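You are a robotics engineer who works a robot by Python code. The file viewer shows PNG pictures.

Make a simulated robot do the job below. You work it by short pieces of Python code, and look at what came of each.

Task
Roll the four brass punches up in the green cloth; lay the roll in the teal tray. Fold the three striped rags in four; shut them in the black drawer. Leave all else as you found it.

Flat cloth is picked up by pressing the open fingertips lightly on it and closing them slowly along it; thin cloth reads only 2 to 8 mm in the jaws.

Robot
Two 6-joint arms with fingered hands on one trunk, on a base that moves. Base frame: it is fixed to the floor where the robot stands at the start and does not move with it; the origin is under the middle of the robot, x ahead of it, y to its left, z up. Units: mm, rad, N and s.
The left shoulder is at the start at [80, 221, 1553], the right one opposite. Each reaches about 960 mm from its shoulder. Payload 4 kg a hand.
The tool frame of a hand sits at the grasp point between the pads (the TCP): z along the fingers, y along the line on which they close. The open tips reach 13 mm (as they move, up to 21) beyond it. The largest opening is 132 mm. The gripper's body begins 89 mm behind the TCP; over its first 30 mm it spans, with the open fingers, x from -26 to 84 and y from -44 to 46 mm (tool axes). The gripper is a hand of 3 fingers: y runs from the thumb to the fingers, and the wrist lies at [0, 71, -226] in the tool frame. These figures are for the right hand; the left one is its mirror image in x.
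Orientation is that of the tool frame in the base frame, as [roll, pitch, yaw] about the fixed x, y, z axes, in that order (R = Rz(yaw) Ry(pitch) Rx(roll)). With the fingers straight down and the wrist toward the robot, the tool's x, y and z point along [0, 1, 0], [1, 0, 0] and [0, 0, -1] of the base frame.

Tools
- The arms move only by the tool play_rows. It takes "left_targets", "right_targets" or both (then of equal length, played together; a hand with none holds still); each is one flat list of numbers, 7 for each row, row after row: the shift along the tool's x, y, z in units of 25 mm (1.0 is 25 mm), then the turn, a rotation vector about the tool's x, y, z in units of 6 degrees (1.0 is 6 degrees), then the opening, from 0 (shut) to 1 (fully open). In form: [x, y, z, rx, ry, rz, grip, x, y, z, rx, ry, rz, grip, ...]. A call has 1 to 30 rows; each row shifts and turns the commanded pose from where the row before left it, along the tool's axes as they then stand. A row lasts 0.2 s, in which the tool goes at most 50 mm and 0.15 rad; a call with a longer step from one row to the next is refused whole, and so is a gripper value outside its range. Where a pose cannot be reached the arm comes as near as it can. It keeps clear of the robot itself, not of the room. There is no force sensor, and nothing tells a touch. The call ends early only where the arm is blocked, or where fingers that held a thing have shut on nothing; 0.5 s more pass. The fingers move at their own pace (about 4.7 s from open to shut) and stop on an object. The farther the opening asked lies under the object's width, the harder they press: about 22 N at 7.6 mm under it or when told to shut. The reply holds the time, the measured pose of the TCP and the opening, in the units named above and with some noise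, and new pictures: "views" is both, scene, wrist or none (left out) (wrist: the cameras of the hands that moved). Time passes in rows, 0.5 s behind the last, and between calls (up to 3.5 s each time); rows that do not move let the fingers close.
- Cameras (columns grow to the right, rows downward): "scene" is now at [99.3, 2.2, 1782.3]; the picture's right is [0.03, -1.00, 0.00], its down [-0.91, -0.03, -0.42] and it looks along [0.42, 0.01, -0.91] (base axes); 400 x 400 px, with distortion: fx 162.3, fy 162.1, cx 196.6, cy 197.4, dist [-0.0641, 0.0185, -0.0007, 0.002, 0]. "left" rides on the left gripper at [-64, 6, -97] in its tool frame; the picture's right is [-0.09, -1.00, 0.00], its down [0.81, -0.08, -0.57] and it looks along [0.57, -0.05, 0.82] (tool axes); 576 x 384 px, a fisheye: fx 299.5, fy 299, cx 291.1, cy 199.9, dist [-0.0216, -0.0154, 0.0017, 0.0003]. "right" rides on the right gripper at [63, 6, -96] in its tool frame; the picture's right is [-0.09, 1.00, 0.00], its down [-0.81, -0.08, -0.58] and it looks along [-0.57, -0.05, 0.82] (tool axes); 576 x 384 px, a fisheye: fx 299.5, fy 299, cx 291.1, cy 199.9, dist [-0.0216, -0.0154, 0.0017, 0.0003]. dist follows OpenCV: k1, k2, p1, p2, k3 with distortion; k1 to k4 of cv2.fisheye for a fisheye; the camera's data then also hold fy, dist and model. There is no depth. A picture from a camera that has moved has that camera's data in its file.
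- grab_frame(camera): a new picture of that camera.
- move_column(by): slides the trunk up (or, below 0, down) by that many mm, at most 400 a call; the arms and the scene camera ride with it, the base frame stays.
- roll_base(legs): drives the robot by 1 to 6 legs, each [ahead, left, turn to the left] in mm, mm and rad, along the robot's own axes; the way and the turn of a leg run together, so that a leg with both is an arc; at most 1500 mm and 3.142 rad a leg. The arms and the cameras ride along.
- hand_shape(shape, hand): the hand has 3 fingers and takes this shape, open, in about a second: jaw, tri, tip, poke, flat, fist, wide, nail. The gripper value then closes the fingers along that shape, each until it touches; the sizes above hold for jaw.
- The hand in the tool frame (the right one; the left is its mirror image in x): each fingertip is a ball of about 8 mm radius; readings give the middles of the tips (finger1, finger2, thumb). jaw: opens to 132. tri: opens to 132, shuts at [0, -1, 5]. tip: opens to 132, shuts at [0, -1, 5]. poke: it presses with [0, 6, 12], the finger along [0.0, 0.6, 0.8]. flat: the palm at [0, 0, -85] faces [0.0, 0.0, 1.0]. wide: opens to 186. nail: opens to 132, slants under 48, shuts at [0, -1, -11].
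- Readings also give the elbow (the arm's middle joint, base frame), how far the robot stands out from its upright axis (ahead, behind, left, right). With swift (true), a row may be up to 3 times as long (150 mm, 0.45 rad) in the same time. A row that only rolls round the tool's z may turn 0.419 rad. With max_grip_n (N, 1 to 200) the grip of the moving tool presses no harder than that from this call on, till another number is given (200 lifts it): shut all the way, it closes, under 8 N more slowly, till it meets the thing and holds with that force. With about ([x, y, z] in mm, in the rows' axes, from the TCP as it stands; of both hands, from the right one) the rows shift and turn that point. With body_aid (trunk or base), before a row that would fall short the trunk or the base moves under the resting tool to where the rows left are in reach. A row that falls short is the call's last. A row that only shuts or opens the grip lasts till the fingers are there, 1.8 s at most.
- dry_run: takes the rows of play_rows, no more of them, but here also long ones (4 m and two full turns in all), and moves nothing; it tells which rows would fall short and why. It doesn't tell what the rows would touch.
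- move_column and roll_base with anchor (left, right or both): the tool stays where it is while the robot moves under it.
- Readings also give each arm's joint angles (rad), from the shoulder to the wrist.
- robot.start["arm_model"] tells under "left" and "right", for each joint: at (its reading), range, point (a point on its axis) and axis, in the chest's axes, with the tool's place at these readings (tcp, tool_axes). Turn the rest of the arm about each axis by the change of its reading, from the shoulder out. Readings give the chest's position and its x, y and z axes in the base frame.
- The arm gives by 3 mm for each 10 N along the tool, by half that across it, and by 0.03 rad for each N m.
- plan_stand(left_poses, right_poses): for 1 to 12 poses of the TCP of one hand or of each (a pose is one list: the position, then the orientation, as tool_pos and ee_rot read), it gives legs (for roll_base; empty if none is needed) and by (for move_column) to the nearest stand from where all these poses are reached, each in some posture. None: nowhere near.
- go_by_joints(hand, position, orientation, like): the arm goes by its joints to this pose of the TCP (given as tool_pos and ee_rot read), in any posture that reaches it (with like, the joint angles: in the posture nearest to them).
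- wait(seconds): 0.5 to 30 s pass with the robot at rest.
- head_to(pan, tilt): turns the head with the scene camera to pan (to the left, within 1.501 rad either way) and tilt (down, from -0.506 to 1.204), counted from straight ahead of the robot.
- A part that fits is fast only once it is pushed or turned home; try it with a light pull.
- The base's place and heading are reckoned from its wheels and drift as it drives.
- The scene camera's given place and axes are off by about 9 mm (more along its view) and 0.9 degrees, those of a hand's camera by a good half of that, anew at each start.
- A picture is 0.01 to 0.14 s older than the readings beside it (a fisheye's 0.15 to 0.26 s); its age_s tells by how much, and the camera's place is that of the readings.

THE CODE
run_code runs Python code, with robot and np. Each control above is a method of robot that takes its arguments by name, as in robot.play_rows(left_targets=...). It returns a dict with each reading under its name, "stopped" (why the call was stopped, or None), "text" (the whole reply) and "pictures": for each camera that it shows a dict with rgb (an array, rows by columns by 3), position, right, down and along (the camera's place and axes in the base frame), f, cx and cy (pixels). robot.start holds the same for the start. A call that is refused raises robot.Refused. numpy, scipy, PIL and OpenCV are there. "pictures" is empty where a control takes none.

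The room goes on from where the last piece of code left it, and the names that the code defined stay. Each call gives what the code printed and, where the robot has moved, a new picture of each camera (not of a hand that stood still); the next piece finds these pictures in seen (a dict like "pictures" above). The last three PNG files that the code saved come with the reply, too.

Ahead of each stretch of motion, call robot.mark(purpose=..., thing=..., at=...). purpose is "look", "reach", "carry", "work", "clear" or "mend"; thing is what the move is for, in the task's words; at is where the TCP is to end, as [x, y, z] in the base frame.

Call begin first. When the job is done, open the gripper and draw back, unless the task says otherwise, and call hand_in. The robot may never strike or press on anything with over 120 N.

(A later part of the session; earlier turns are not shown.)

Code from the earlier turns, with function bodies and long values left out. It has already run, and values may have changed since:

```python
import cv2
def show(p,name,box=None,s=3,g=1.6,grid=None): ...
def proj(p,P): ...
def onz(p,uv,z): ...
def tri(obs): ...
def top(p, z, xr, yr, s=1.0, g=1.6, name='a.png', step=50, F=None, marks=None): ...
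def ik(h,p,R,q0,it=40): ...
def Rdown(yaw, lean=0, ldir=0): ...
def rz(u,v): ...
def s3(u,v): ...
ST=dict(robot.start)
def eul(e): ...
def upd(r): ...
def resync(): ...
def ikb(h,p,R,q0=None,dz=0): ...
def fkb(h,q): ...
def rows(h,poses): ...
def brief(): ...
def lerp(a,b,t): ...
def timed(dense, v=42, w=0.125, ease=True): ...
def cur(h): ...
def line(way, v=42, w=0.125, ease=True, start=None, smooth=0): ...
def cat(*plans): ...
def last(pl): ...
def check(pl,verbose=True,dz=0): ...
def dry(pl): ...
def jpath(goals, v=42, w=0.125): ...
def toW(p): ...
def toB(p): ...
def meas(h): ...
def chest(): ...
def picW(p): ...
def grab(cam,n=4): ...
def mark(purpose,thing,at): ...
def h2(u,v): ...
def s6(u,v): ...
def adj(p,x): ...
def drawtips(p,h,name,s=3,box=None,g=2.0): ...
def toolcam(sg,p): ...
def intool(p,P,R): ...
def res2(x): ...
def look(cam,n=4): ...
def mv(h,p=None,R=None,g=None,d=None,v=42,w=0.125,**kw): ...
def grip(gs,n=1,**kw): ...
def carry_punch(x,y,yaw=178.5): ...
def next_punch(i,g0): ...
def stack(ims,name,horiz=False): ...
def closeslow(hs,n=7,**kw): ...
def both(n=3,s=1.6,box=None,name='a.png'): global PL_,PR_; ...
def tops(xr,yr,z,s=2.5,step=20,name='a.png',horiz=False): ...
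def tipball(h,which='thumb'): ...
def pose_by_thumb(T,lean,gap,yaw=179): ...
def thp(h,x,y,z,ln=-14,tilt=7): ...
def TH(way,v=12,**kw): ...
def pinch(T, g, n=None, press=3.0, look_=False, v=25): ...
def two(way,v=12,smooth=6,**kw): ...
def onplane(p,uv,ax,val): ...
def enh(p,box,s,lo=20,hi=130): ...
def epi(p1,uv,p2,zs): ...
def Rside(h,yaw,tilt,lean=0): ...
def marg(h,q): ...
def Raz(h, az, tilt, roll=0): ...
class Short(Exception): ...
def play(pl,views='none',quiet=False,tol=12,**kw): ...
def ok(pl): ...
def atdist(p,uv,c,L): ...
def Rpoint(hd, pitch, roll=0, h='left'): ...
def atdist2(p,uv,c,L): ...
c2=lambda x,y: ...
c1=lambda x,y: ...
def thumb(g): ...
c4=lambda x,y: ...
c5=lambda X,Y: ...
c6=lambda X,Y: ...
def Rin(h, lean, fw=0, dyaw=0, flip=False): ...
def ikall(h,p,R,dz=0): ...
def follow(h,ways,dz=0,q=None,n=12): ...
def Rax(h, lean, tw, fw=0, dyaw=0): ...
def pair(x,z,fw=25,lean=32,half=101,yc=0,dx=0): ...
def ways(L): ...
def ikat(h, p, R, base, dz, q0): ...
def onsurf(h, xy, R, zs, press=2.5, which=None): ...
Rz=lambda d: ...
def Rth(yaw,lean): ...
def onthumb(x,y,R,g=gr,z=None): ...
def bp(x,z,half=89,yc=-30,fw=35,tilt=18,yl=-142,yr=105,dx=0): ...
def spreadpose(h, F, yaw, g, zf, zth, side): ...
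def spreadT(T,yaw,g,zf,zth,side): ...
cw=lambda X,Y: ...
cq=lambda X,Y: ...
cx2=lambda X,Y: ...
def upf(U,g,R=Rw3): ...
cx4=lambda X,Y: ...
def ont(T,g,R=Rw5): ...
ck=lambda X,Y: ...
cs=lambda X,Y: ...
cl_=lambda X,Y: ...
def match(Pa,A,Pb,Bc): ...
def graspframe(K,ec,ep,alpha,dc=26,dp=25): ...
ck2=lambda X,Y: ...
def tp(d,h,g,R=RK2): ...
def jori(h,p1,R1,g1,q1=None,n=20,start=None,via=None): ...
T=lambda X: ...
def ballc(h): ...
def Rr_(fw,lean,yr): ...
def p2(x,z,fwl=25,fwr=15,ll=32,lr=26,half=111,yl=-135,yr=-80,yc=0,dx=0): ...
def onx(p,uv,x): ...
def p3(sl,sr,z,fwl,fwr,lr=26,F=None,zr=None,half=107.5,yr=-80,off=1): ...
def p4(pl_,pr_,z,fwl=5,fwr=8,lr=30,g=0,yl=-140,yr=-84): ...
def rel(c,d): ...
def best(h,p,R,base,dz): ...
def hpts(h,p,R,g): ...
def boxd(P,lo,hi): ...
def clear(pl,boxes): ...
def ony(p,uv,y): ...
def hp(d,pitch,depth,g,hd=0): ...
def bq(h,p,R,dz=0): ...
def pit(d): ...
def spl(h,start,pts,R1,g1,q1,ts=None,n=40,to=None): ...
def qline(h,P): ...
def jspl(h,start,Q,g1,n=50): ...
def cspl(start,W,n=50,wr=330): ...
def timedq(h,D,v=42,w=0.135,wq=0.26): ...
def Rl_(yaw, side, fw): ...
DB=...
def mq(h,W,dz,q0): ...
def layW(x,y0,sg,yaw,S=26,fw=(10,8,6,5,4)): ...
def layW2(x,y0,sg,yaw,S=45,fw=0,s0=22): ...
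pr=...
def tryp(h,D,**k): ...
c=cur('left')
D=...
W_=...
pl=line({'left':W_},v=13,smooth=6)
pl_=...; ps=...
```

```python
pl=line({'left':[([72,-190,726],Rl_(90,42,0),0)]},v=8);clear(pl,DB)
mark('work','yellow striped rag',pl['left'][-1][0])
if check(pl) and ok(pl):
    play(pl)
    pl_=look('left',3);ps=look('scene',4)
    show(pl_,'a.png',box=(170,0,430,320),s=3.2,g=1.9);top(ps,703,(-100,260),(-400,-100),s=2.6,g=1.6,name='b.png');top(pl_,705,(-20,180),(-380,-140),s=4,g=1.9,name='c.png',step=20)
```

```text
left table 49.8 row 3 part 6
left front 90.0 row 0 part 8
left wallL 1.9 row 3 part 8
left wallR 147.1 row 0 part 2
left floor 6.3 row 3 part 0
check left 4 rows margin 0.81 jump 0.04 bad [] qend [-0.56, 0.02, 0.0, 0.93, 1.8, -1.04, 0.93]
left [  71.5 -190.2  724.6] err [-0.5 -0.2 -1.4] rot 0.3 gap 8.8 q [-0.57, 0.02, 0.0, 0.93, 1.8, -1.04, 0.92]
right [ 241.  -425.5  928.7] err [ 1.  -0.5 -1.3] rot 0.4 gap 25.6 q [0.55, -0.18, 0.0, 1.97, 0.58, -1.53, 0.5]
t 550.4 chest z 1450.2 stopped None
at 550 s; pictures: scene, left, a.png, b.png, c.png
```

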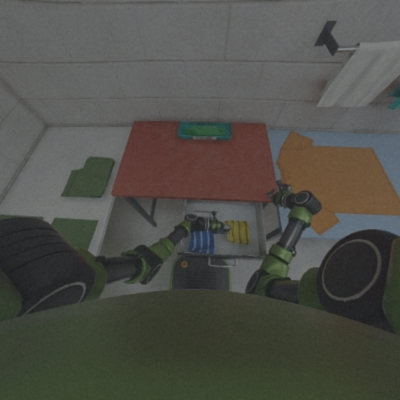

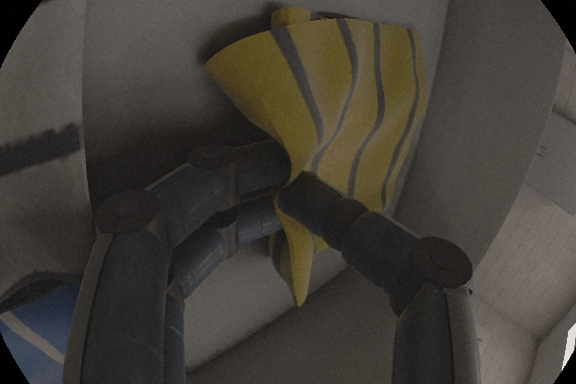

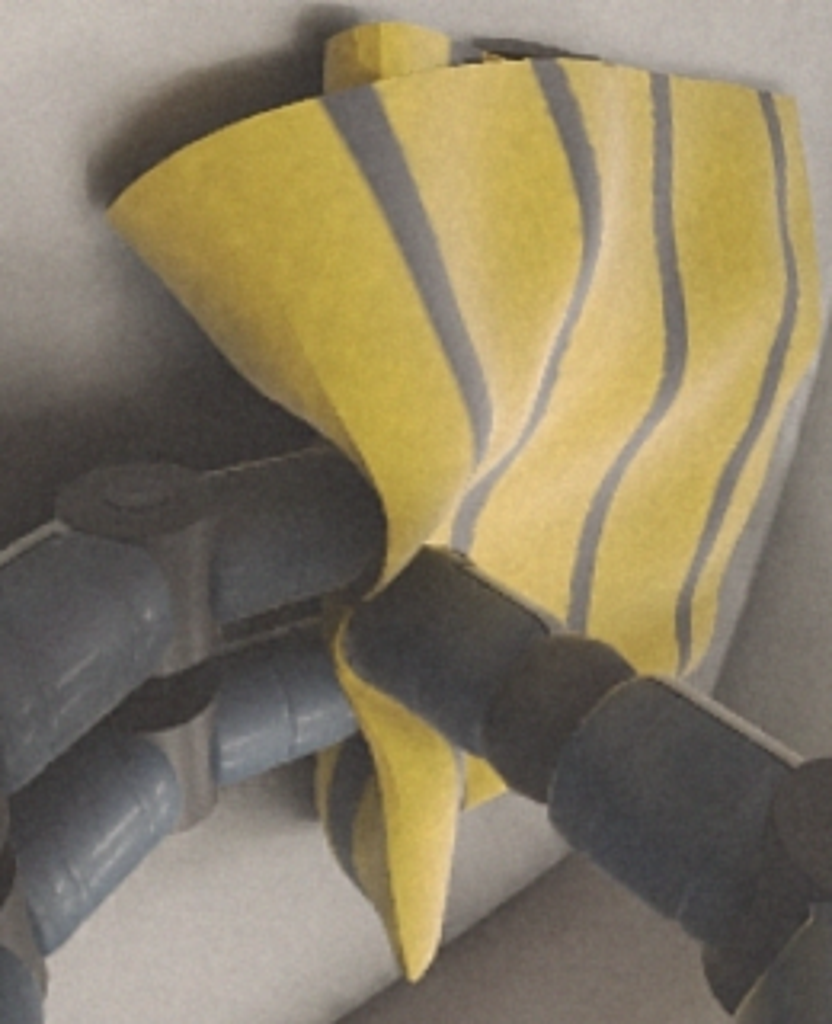

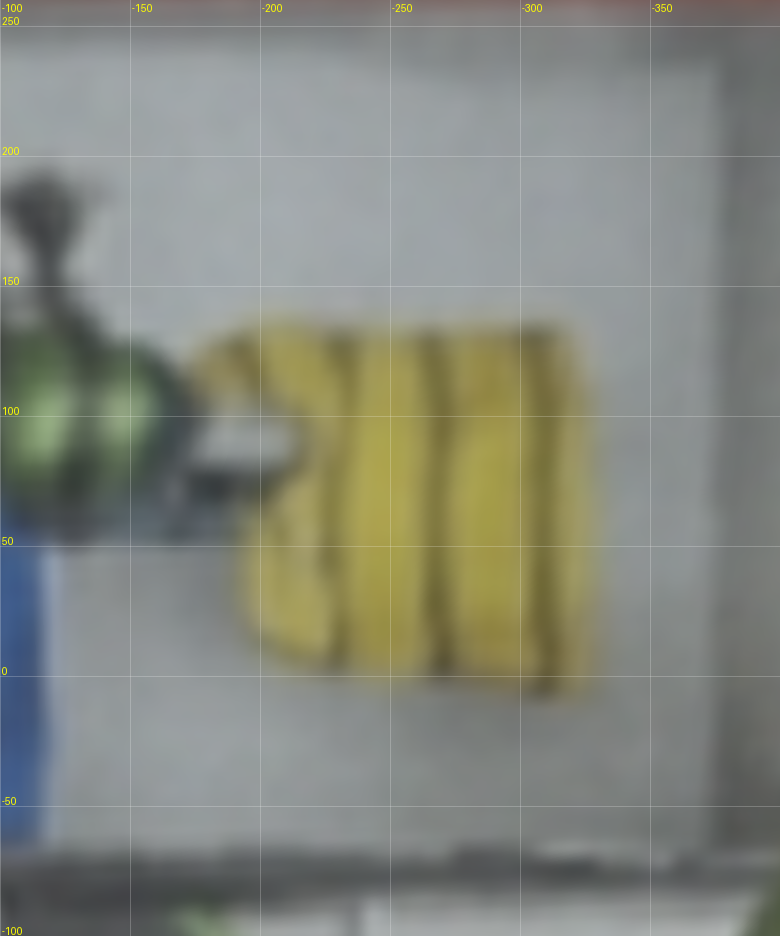

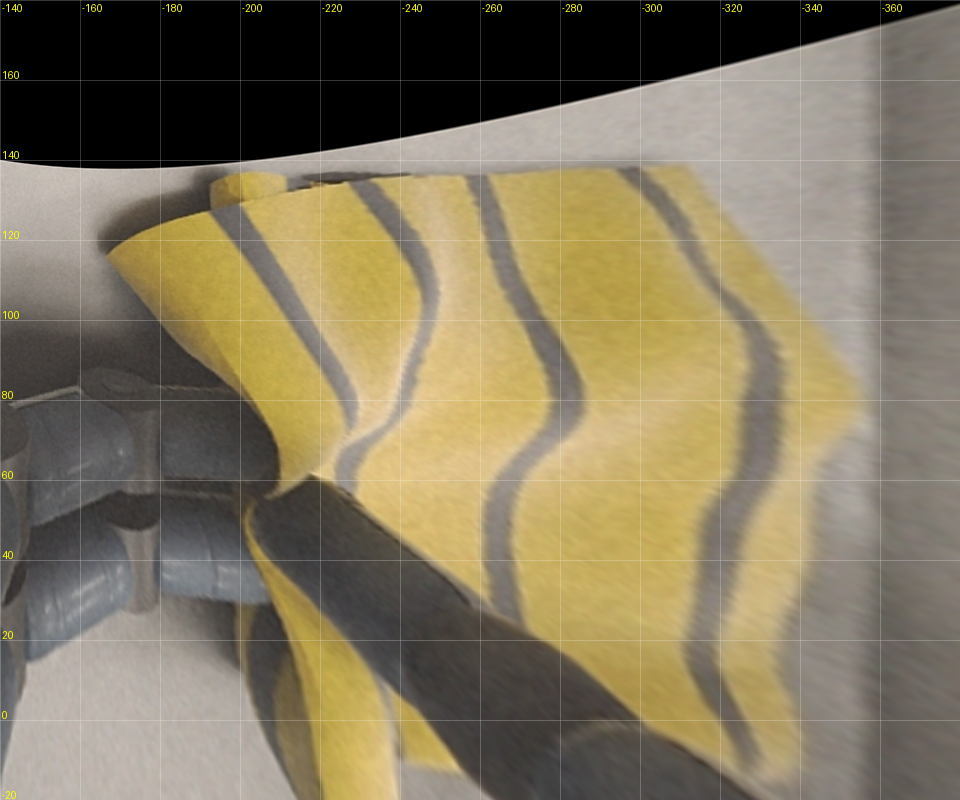

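```python
c=cur('left')
P=[(c[0]+[dx,dy,dz],Rl_(90,s,f),g) for dx,dy,dz,s,f,g in [(0,0,1,42,0,.09),(0,1,4,42,0,.13),(0,5,7,41,0,.16),(0,13,11,39,0,.17),(0,22,18,37,0,.18),(4,30,32,35,0,.19),(16,30,48,33,1,.2),(34,14,58,31,2,.22),(50,-12,60,29,3,.24),(56,-30,60,28,4,.25)]]
pl={'left':P};clear(pl,DB);print('camera outer x',[round((p+R@[-86,6,-96])[0]) for p,R,g in P])
mark('clear','yellow striped rag',P[-1][0])
if check(pl) and ok(pl):
    play(pl)
    pl_=look('left',4);ps=look('scene',4)
    show(pl_,'a.png',s=1.8,g=1.9);top(ps,703,(-100,260),(-400,-100),s=2.6,g=1.6,name='b.png');top(pl_,705,(-40,180),(-380,-140),s=4,g=1.9,name='c.png',step=20)
```

```text
left table 12.0 row 9 part 6
left front 91.4 row 0 part 8
left wallL 2.6 row 0 part 8
left wallR 118.2 row 9 part 5
left floor 3.3 row 0 part 0
camera outer x [158, 158, 158, 158, 158, 162, 173, 189, 204, 208]
check left 10 rows margin 0.90 jump 0.10 bad [] qend [-0.65, 0.04, 0.0, 1.27, 1.29, -0.86, 1.47]
left [ 128.2 -220.5  785. ] err [ 0.2 -0.5 -1. ] rot 0.1 gap 32.2 q [-0.65, 0.04, 0.0, 1.27, 1.29, -0.85, 1.47]
right [ 240.9 -425.7  928.8] err [ 0.9 -0.7 -1.2] rot 0.4 gap 25.6 q [0.55, -0.19, 0.0, 1.97, 0.58, -1.53, 0.5]
t 553.0 chest z 1450.2 stopped None
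at 553 s; pictures: scene, left, a.png, b.png, c.png
```

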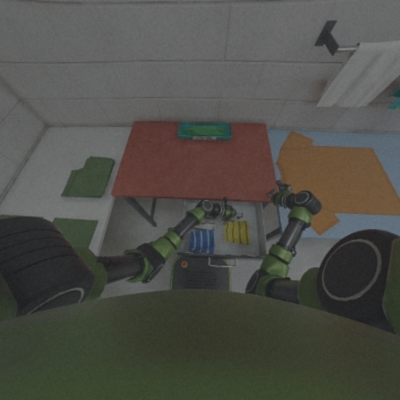

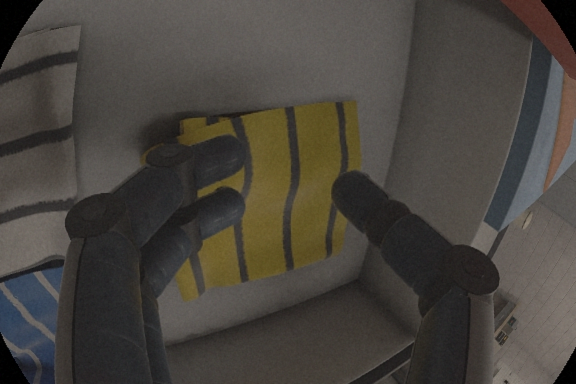

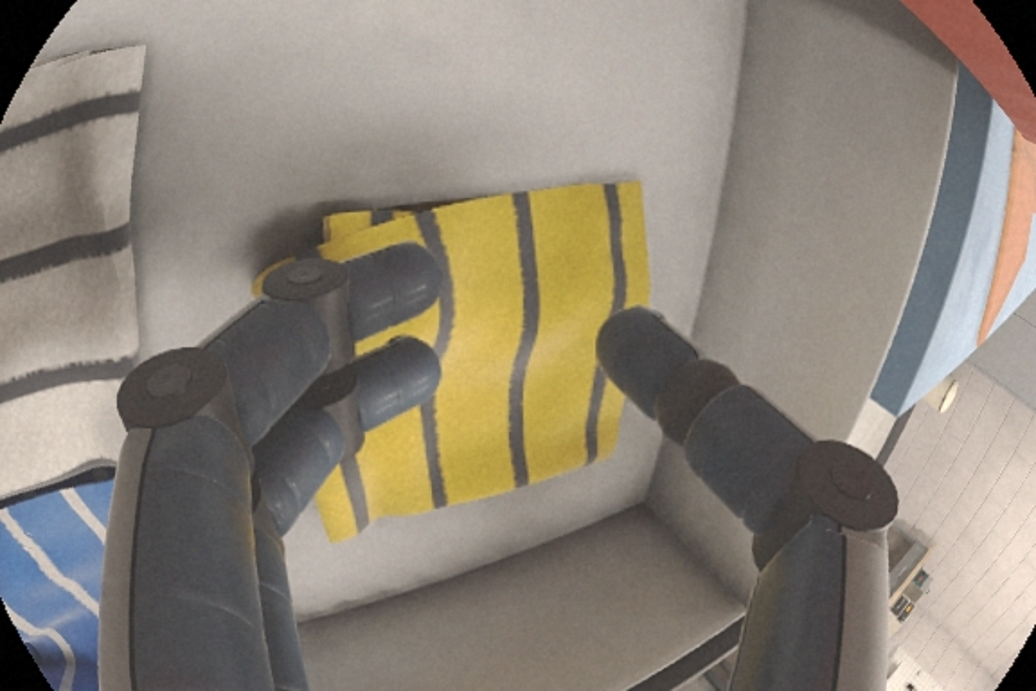

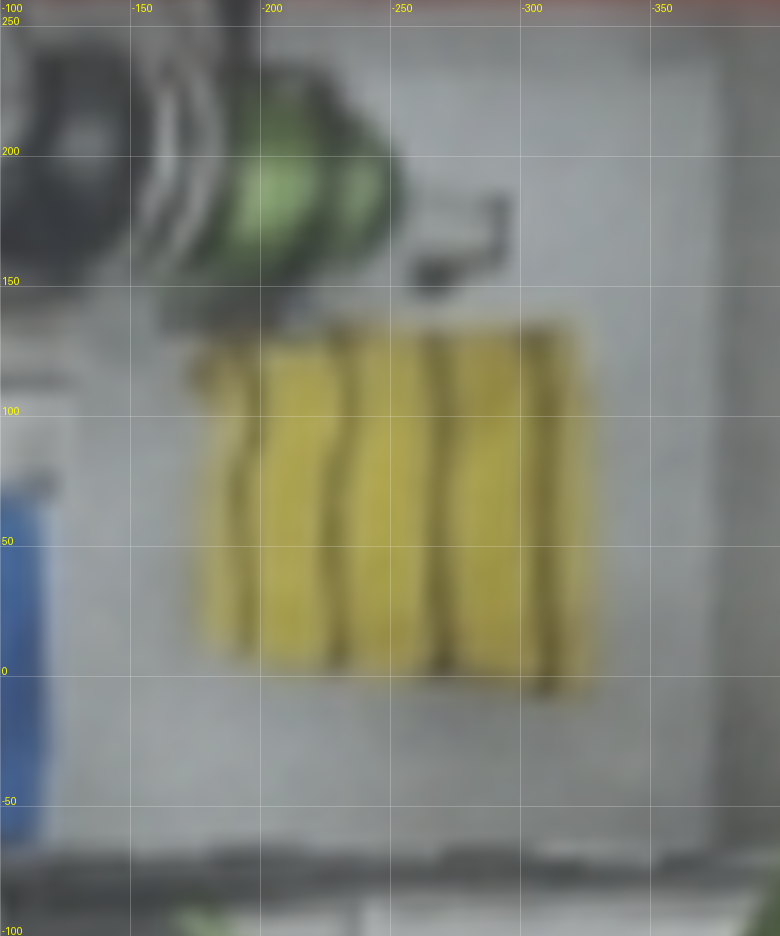

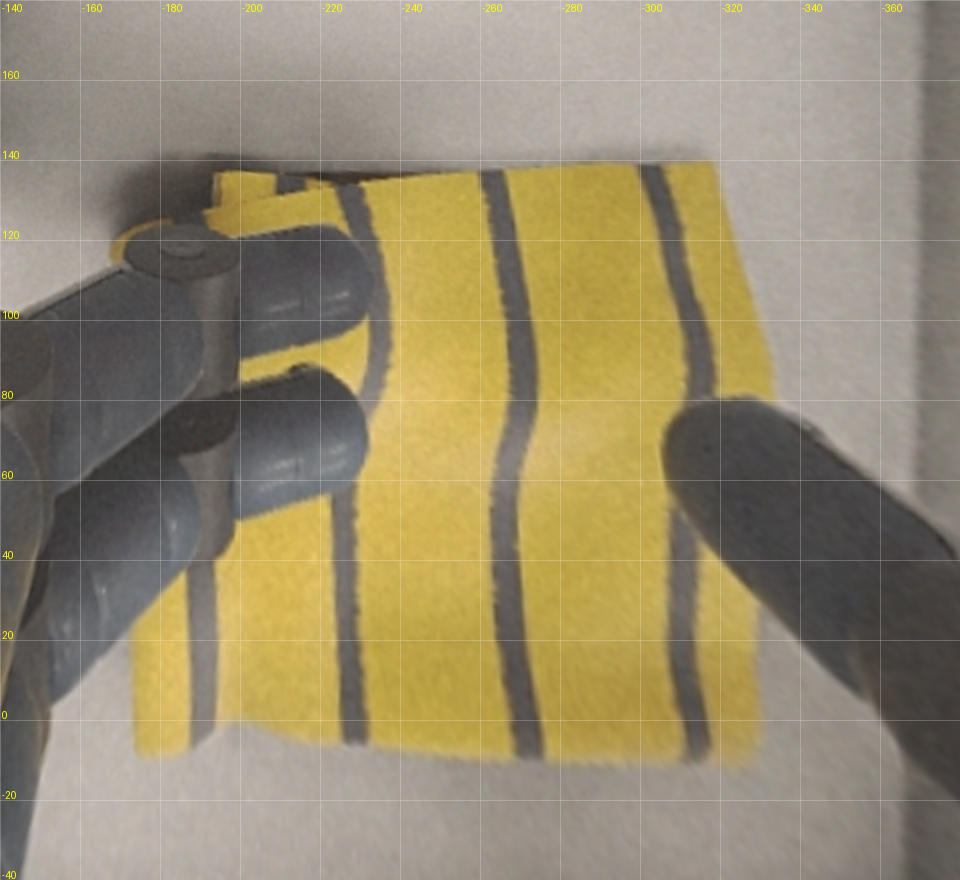

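```python
pl_=look('left',10)
enh(pl_,(135,95,275,175),7,15,130).save('a.png');enh(pl_,(300,90,380,130),10,15,130).save('b.png');enh(pl_,(160,225,360,310),5,15,130).save('c.png')
```

```text
at 553 s; pictures: a.png, b.png, c.png
```

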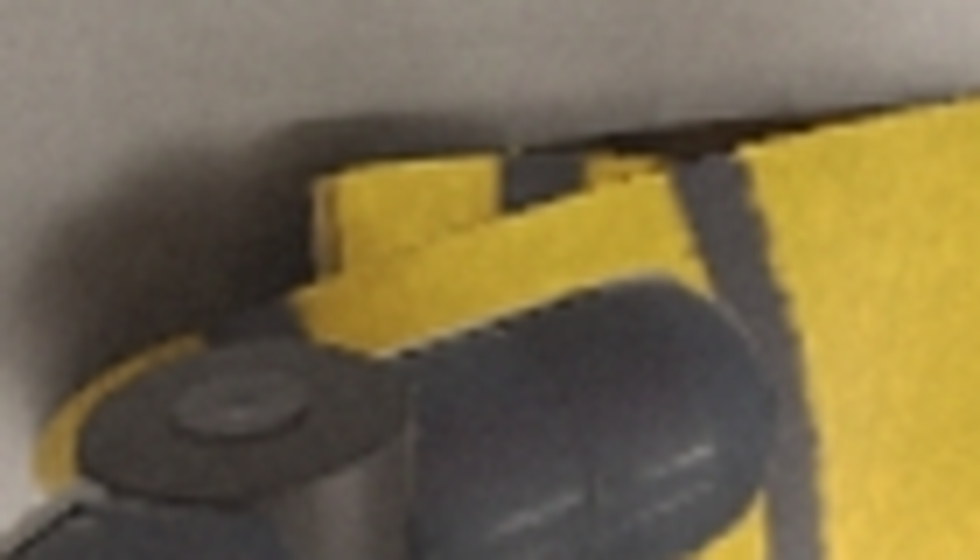

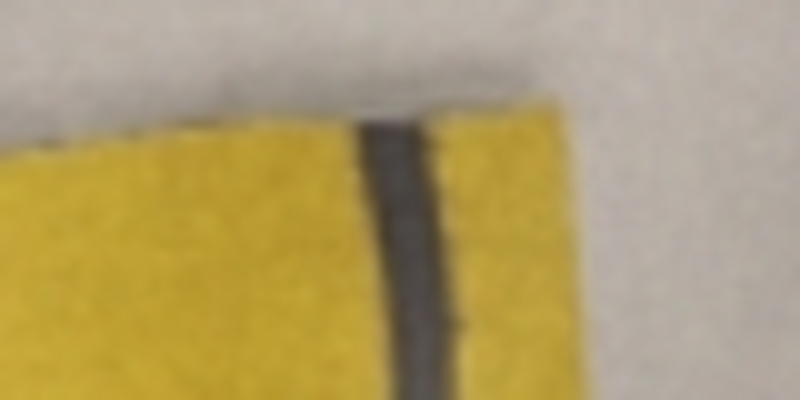

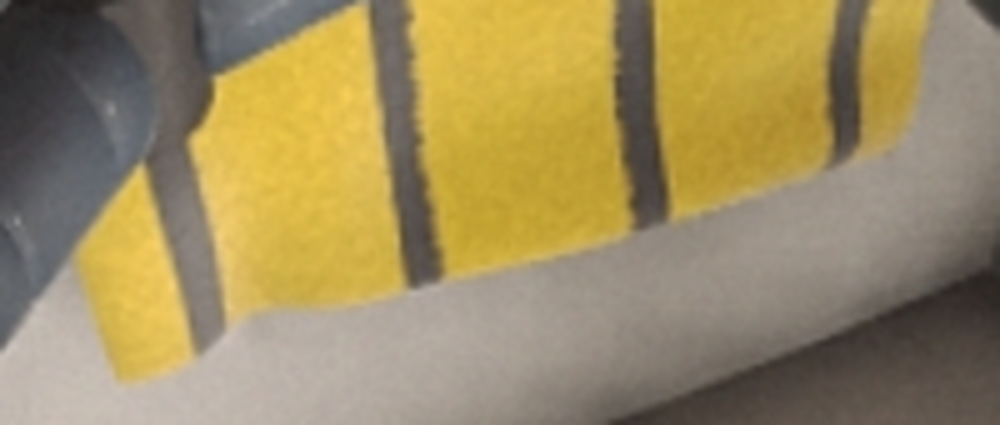

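```python
pY1=pl_
pl=line({'left':[([131,-226,744],Rl_(90,46,0),.1)]},v=16,w=.1);clear(pl,DB);print('camera outer x',[round((p+R@[-86,6,-96])[0]) for p,R,g in pl['left']])
mark('look','yellow striped rag',pl['left'][-1][0])
if check(pl) and ok(pl):
    play(pl)
    pY2=look('left',8);print(pY2['position'])
    show(pY2,'a.png',s=1.8,g=1.9);enh(pY2,(190,90,430,220),4.5,12,110).save('b.png')
```

```text
left table -10.9 row 3 part 6
left front 150.0 row 4 part 8
left wallL 26.4 row 4 part 8
left wallR 119.0 row 0 part 5
left floor 19.3 row 4 part 0
camera outer x [209, 212, 214, 216, 217]
check left 5 rows margin 0.63 jump 0.18 bad [] qend [-0.54, 0.23, 0.0, 0.66, 1.87, -1.11, 0.84]
left [ 130.8 -226.3  741.9] err [-0.2 -0.3 -2.1] rot 1.3 gap 13.3 q [-0.56, 0.21, 0.0, 0.7, 1.88, -1.08, 0.84]
right [ 241.  -425.9  928.4] err [ 1.  -0.9 -1.6] rot 0.4 gap 25.6 q [0.55, -0.18, 0.0, 1.97, 0.58, -1.53, 0.5]
t 554.6 chest z 1450.2 stopped None
[ 189.9 -155.4  805.4]
at 555 s; pictures: scene, left, a.png, b.png
```

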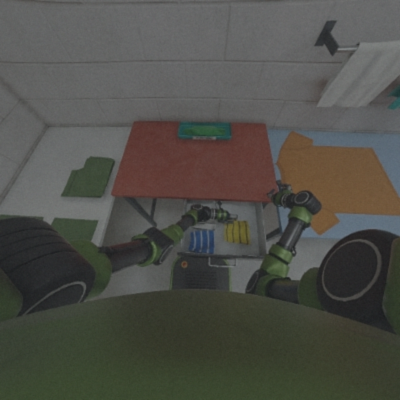

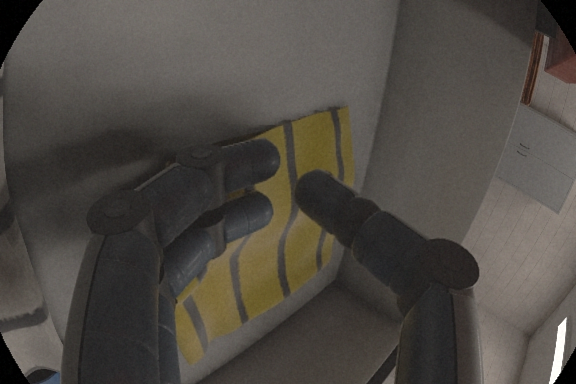

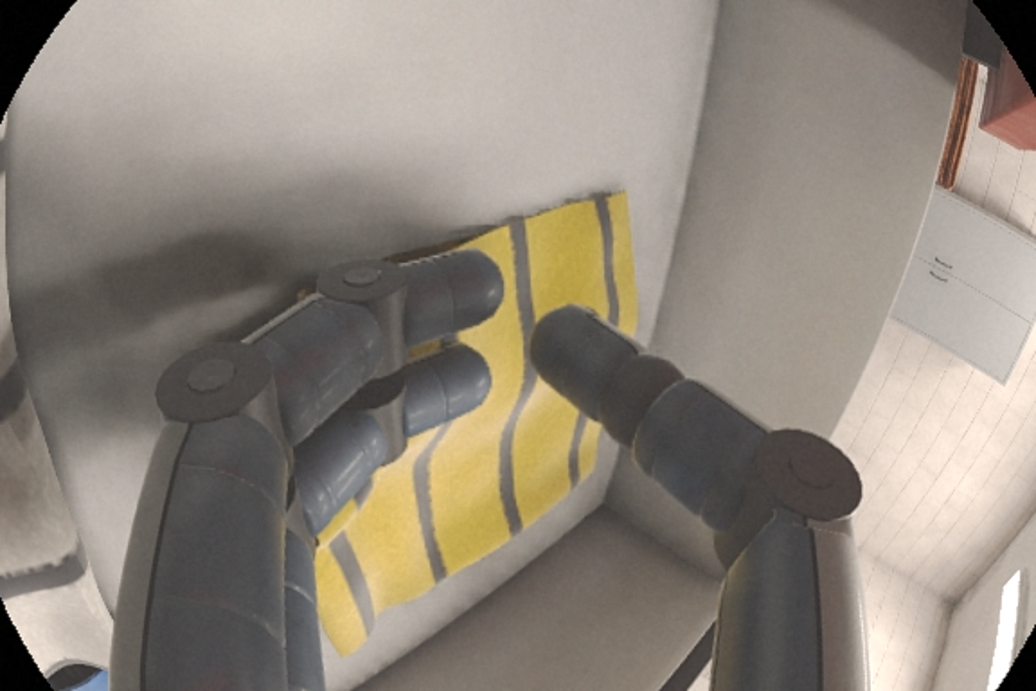

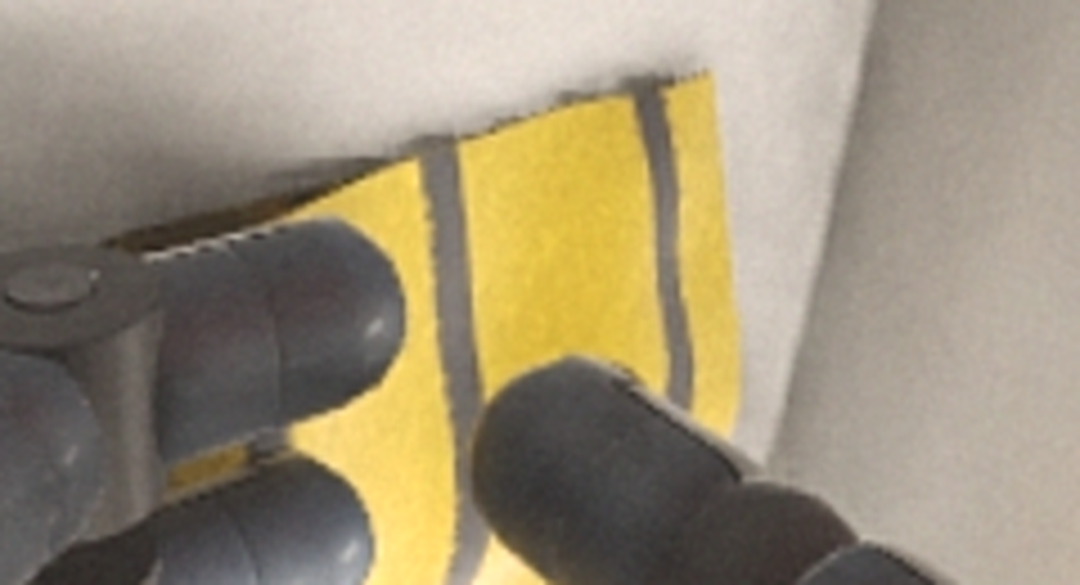

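```python
def stripe_pts(p,y0,xs,z=705,w=16):
    out=[]
    for x in xs:
        ys=np.arange(y0-w,y0+w,.25);uv=proj(p,np.c_[np.full(len(ys),x),ys,np.full(len(ys),z)]).astype('float32')
        a=cv2.remap(np.asarray(p['rgb'],'float32'),uv[None,:,0].copy(),uv[None,:,1].copy(),cv2.INTER_LINEAR)[0]
        yl=(a[:,0]+a[:,1])/2-a[:,2];m=yl<0.45*np.median(yl)
        if np.median(yl)<15 or m.sum()<8 or m.sum()>50 or m[0] or m[-1]: continue
        out.append((x,ys[m].mean()))
    return np.array(out)
for y0 in (-190,-230,-270,-311):
    A=stripe_pts(pY1,y0,np.arange(-5,140,2.));B=stripe_pts(pY2,y0-3,np.arange(-15,140,1.),w=20)
    if len(A)<3 or len(B)<3: print(y0,'few');continue
    ua=proj(pY1,np.c_[A,np.full(len(A),705)]);ub=proj(pY2,np.c_[B,np.full(len(B),705)]);o=[]
    for u in ua[::4]:
        e,X=min(((lambda r:(r[1][0],tuple(r[0])))(tri([(pY1,u),(pY2,v)]))) for v in ub)
        if e<.5:o.append(f'({X[0]:.0f},{X[1]:.0f},{X[2]:.0f})')
    print(y0,' '.join(o))
print(tri([(pY1,(355.6,100.7)),(pY2,(347.8,106))]),tri([(pY1,(360,279)),(pY2,(335,280))]))
top(pY2,703,(-40,180),(-380,-140),s=4,g=1.9,name='a.png',step=20);brief()
```

```text
-190 few
-230 (4,-226,713) (12,-225,713) (16,-226,710) (23,-226,709) (30,-226,708) (36,-226,707) (44,-226,706) (51,-226,705)
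-270 (8,-265,716) (12,-266,714) (18,-266,711) (23,-266,709) (30,-266,708) (36,-266,706) (43,-266,705) (51,-266,705) (59,-266,705) (108,-267,707) (131,-265,704)
-311 (7,-306,715) (11,-307,713) (18,-306,711) (23,-307,709) (109,-305,713)
(array([ 139.2, -320.4,  702.6]), [0.6, 0.6]) (array([ -89.2, -385.4,  692.3]), [0.2, 0.2])
left [ 130.8 -226.3  741.9] err [-0.2 -0.3 -2.1] rot 1.3 gap 13.3 q [-0.56, 0.21, 0.0, 0.7, 1.88, -1.08, 0.84]
right [ 241.  -425.9  928.4] err [ 1.  -0.9 -1.6] rot 0.4 gap 25.6 q [0.55, -0.18, 0.0, 1.97, 0.58, -1.53, 0.5]
t 554.6 chest z 1450.2 stopped None
at 555 s; pictures: a.png
```

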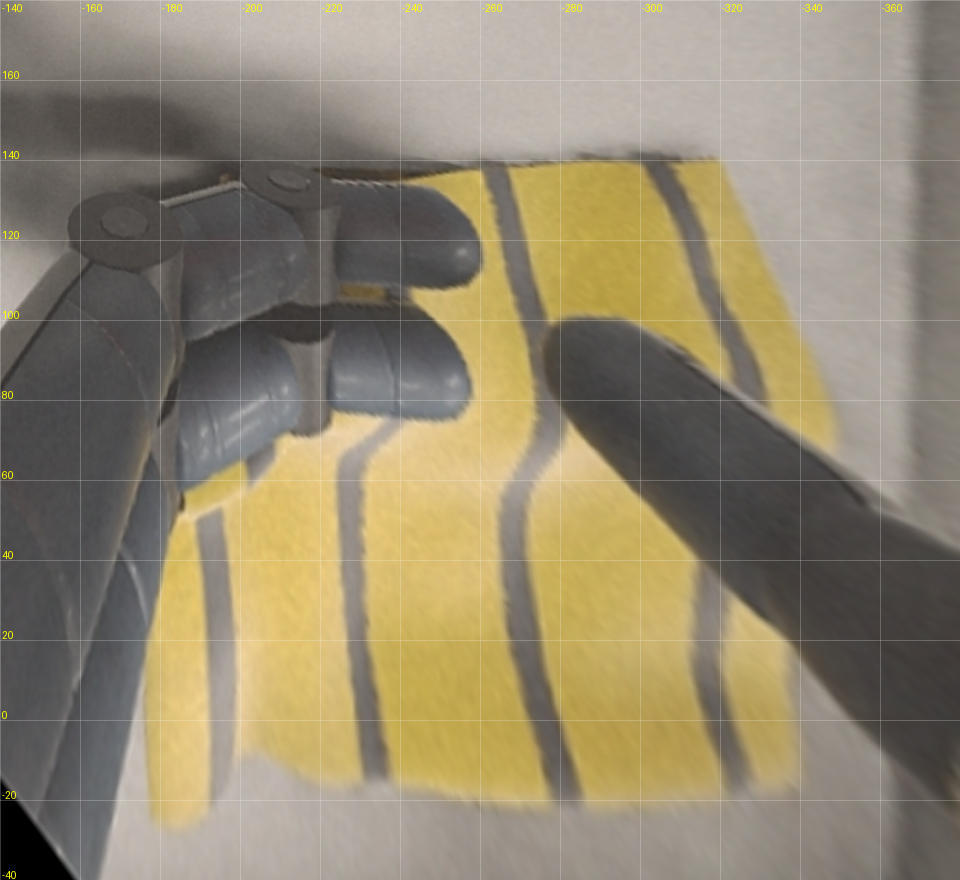

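```python
resync();c=cur('left')
D=cspl(c,[([114,-220,760],Rl_(90,43,1),.12),([70,-150,800],Rl_(90,30,2),.2),([22,-40,805],Rl_(90,16,2),.3)])
pl=timedq('left',D,v=30,w=0.12);clear(pl,DB)
mark('clear','yellow striped rag',pl['left'][-1][0])
if check(pl) and ok(pl):
    play(pl)
    pB1=look('left',6);ps=look('scene',6)
    show(pB1,'a.png',s=1.8,g=1.9);top(pB1,705,(-100,230),(-170,70),s=3,g=1.9,name='b.png',step=20)
```

```text
left table -3.6 row 0 part 6
left front 69.4 row 9 part 4
left wallL 27.4 row 9 part 4
left wallR 124.1 row 0 part 2
left floor 24.1 row 0 part 1
check left 10 rows margin 0.73 jump 0.24 bad [] qend [-0.4, -0.42, 0.0, 1.83, 0.99, -1.14, 1.63]
left [ 26.3 -37.7 805.6] err [4.3 2.3 0.6] rot 1.5 gap 39.0 q [-0.37, -0.4, 0.0, 1.83, 1.0, -1.18, 1.63]
right [ 241.1 -425.4  928.8] err [0.  0.5 0.4] rot 0.1 gap 25.6 q [0.55, -0.18, 0.0, 1.97, 0.58, -1.53, 0.5]
t 557.3 chest z 1450.2 stopped None
at 557 s; pictures: scene, left, a.png, b.png
```

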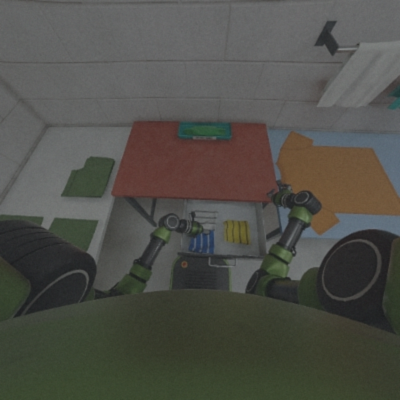

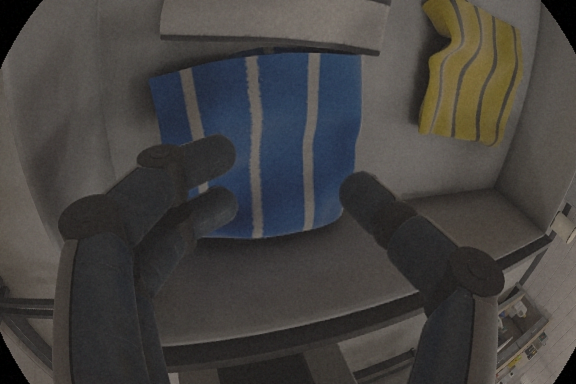

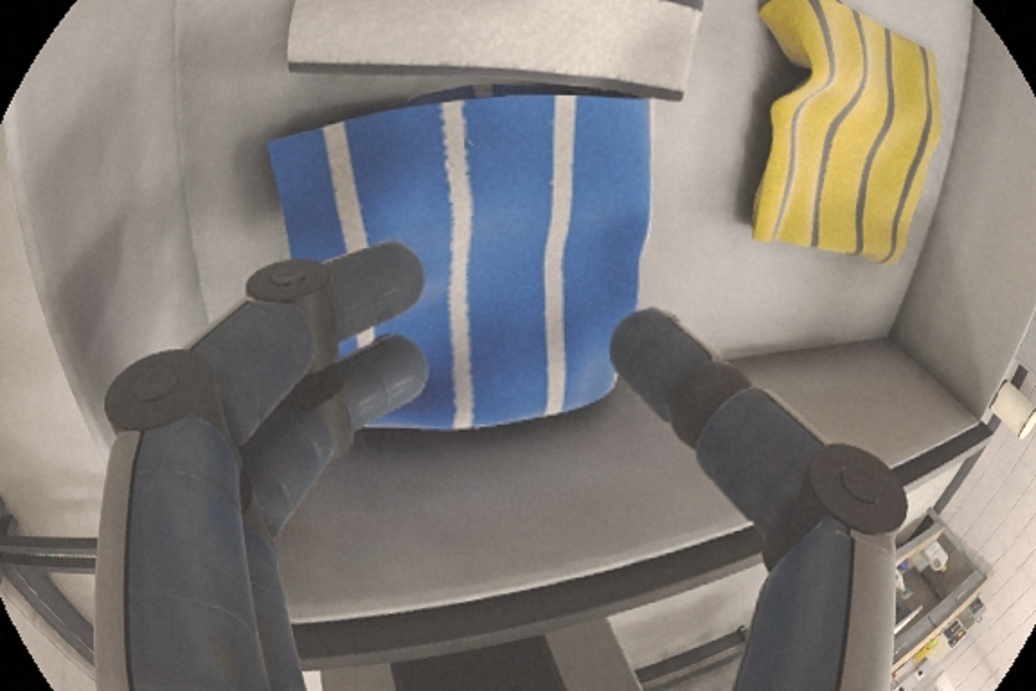

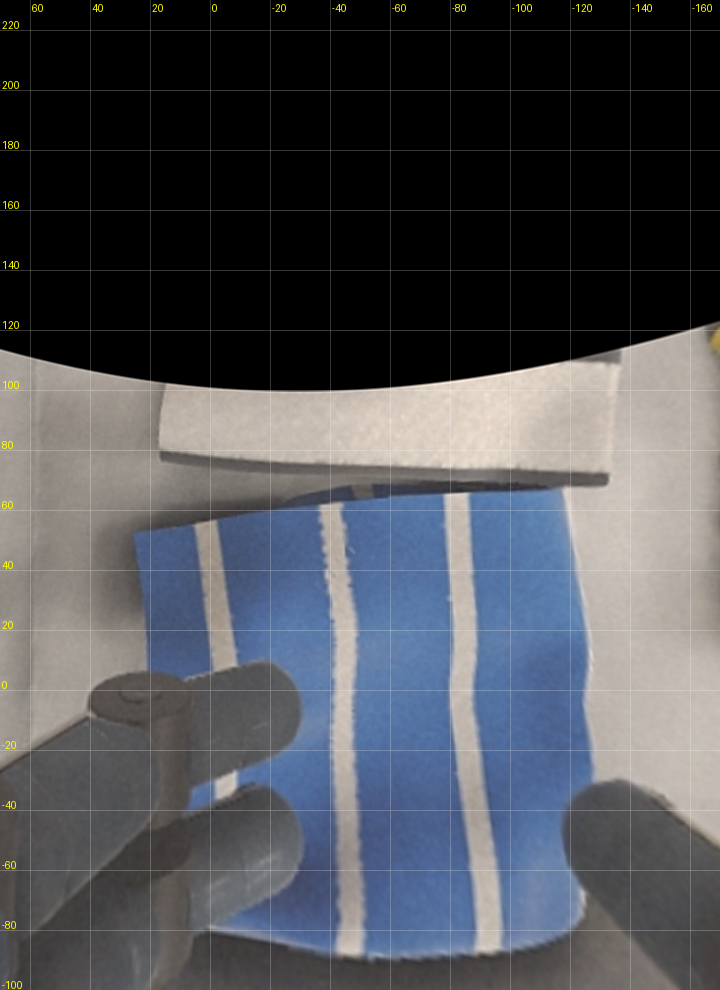

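```python
resync()
print(pr['position'],pB1['position'])
def stripe_b(p,y0,xs,z=710,w=22):
    out=[];y=y0
    for x in xs:
        ys=np.arange(y-w,y+w,.25);uv=proj(p,np.c_[np.full(len(ys),x),ys,np.full(len(ys),z)]).astype('float32')
        a=cv2.remap(np.asarray(p['rgb'],'float32'),uv[None,:,0].copy(),uv[None,:,1].copy(),cv2.INTER_LINEAR)[0]
        r=a[:,0]/np.maximum(a[:,2],1);m=r>0.85
        if np.median(r)>.75 or m.sum()<8 or m.sum()>55 or m[0] or m[-1]: continue
        y=ys[m].mean();out.append((x,y))
    return np.array(out)
for ya,yb in ((0,5),(-41,-34),(-82,-73)):
    A=stripe_b(pB1,ya,np.arange(56,-95,-2.),w=14);B=stripe_b(pr,yb,np.arange(56,-100,-1.),w=14)
    ua=proj(pB1,np.c_[A,np.full(len(A),710)]);ub=proj(pr,np.c_[B,np.full(len(B),710)]);o=[]
    for u in ua[::5]:
        e,X=min(((lambda r:(r[1][0],tuple(r[0])))(tri([(pB1,u),(pr,v)]))) for v in ub)
        if e<.6:o.append(f'({X[0]:.0f},{X[1]:.0f},{X[2]:.0f})')
    print(ya,' '.join(o))
print('far corner',tri([(pB1,(149,78)),(pr,(210.5,142))]),'white corner',tri([(pB1,(160.5,36)),(pr,(201,118))]))
```

```text
[ 164.2 -215.9  914. ] [ 86.1  -7.5 895.1]
0 (55,1,715) (45,-1,717) (37,-2,720)
-41 (57,-39,716) (47,-40,715) (37,-41,714) (28,-43,715) (5,-44,709) (-5,-44,708) (-16,-44,706) (-25,-44,708) (-32,-44,713) (-37,-43,720) (-41,-42,727) (-45,-41,734) (-48,-40,740)
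-82 (57,-79,714) (47,-80,713) (37,-81,713) (26,-82,712) (15,-83,709) (5,-83,708) (-5,-83,708) (-14,-83,710) (-22,-83,713) (-28,-82,719) (-33,-81,725) (-39,-80,730) (-45,-80,733) (-52,-79,736)
far corner (array([ 55. ,  23.9, 712.3]), [1.4, 1.4]) white corner (array([ 84.2,  15.3, 725.9]), [4.9, 4.9])
at 557 s; pictures: none, as the robot has not moved
```

```python
Rp=Rdown(90,1.0,90)
pl=line({'left':[([30,-48,742],Rp,.6)]},v=22,w=.1);pl=cat(pl,line({'left':[([30,-48,718],Rp,.6)]},v=8,start=last(pl)));clear(pl,DB)
mark('reach','blue striped rag',[30,-48,718])
if check(pl) and ok(pl):
    play(pl);print(ST['left_fingertips'])
    pl_=look('left',2);show(pl_,'a.png',s=1.6,g=1.9)
```

```text
left table 89.0 row 4 part 6
left front 54.7 row 9 part 7
left wallL 22.7 row 1 part 4
left wallR 249.0 row 4 part 5
left floor 3.2 row 9 part 2
check left 10 rows margin 0.76 jump 0.09 bad [] qend [-0.63, -0.25, 0.0, 1.53, 0.67, -0.96, 1.89]
left [ 30.3 -48.6 719. ] err [ 0.3 -0.6  1. ] rot 0.3 gap 80.2 q [-0.64, -0.25, 0.0, 1.54, 0.67, -0.96, 1.9]
right [ 241.1 -425.4  928.8] err [0. 0. 0.] rot 0.0 gap 25.6 q [0.55, -0.18, 0.0, 1.97, 0.58, -1.53, 0.5]
t 559.5 chest z 1450.2 stopped None
[[-12.3, 48.5, 6.7], [11.9, 48.0, 6.3], [-0.5, -48.5, 3.5]]
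at 560 s; pictures: scene, left, a.png
```

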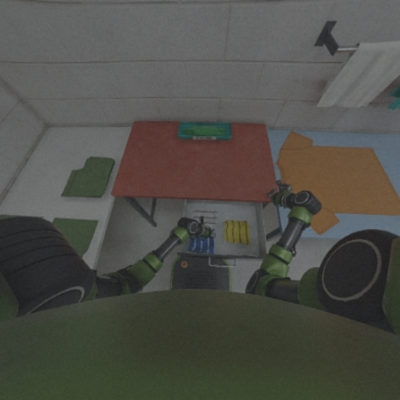

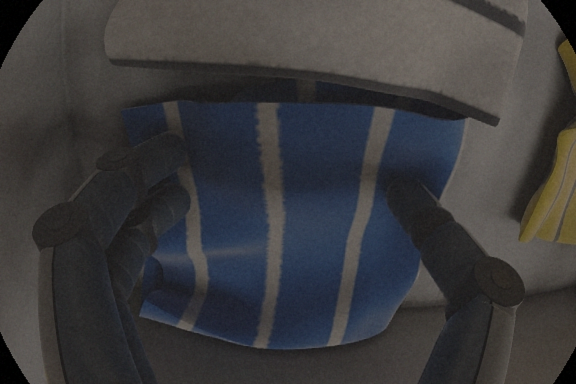

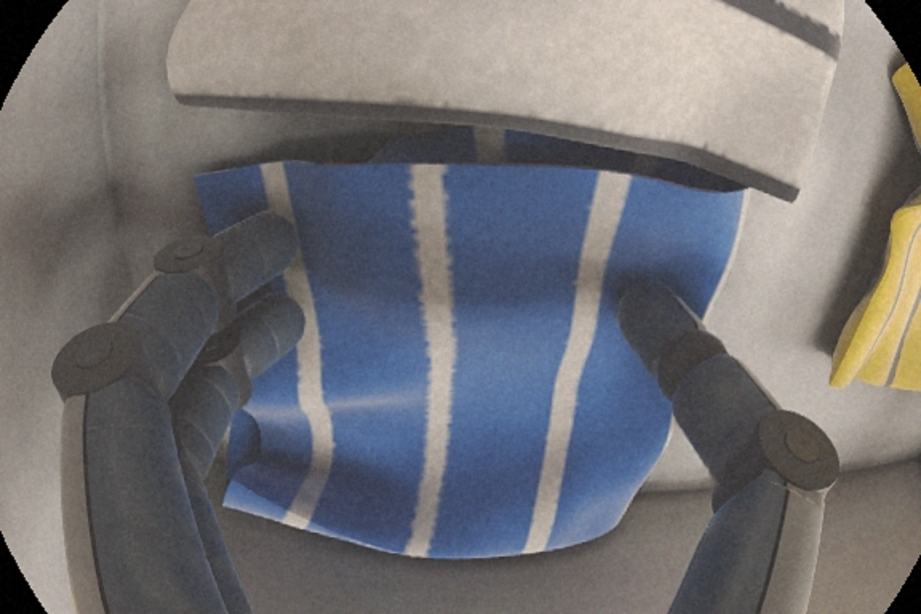

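```python
pB2=look('left',12);print(pB2['position'])
enh(pB2,(105,55,345,135),4.3,8,75).save('a.png');enh(pB2,(115,215,235,335),7,8,80).save('b.png');enh(pB1,(135,30,315,100),5.7,8,90).save('c.png')
for uv in [(231,101),(240,90),(262,80),(305,85)]: print(uv,onz(pB2,[uv],703)[0])
for uv in [(122,110),(170,101)]: print(uv,onz(pB2,[uv],710)[0])
```

```text
[ 90.8 -45.4 812.9]
(231, 101) [ 57.8 -23.9 703. ]
(240, 90) [ 62.3 -27.3 703. ]
(262, 80) [ 66.7 -35.4 703. ]
(305, 85) [ 66.1 -51.3 703. ]
(122, 110) [ 56.2  20.8 710. ]
(170, 101) [ 59.5  -1.5 710. ]
at 560 s; pictures: a.png, b.png, c.png
```

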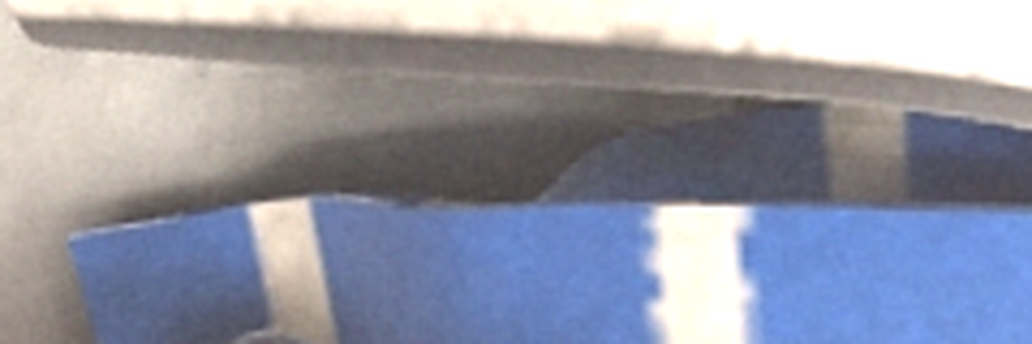

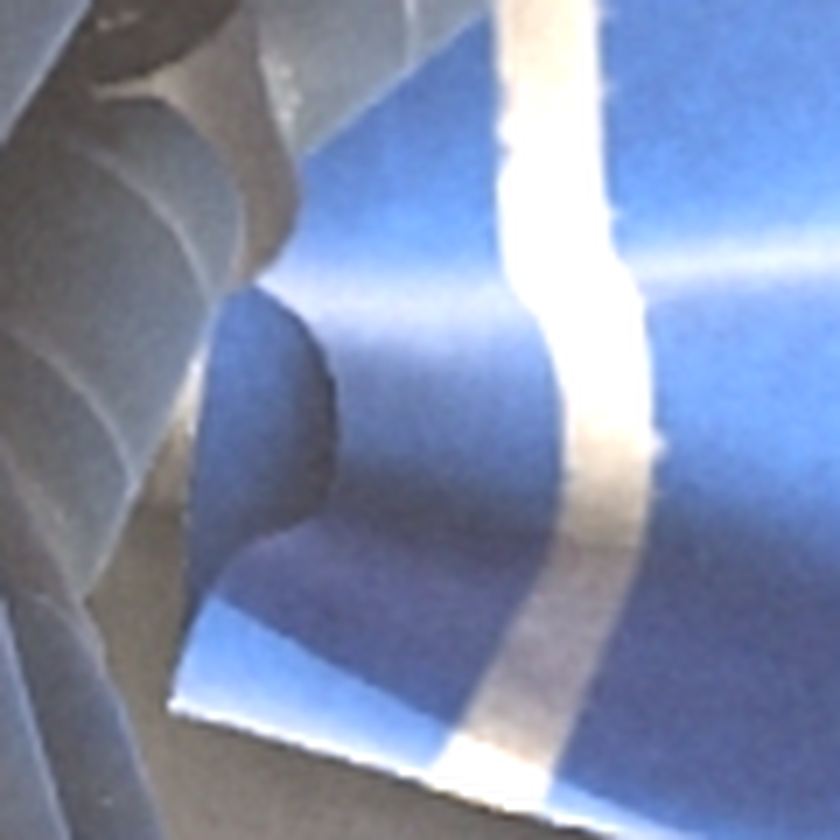

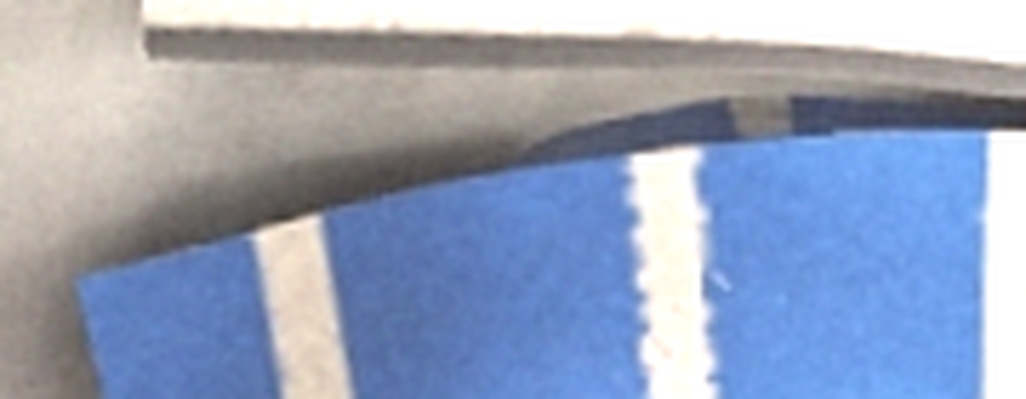

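```python
c=cur('left')
pl=line({'left':[(c[0]+[2,0,-1],c[1],.6),(c[0]+[30,0,-1],c[1],.6)]},v=7)
mark('mend','blue striped rag',pl['left'][-1][0])
if check(pl) and ok(pl):
    play(pl);print(ST['left_fingertips'])
    pl_=look('left',3);ps=look('scene',5);show(pl_,'a.png',s=1.8,g=2.0);top(ps,703,(-100,280),(-380,80),s=2,g=1.6,name='b.png')
```

```text
check left 6 rows margin 0.91 jump 0.02 bad [] qend [-0.57, -0.18, 0.0, 1.47, 0.68, -1.0, 1.84]
left [ 59.6 -48.6 718. ] err [-0.4 -0.6  1. ] rot 0.2 gap 79.6 q [-0.58, -0.19, 0.0, 1.48, 0.68, -1.0, 1.85]
right [ 241.  -425.5  928.7] err [-0.1 -0.1 -0.1] rot 0.0 gap 25.6 q [0.55, -0.18, 0.0, 1.97, 0.58, -1.53, 0.5]
t 561.3 chest z 1450.2 stopped None
[[-12.7, 47.9, 4.8], [12.2, 47.9, 5.4], [-0.5, -48.5, 3.5]]
at 561 s; pictures: scene, left, a.png, b.png
```

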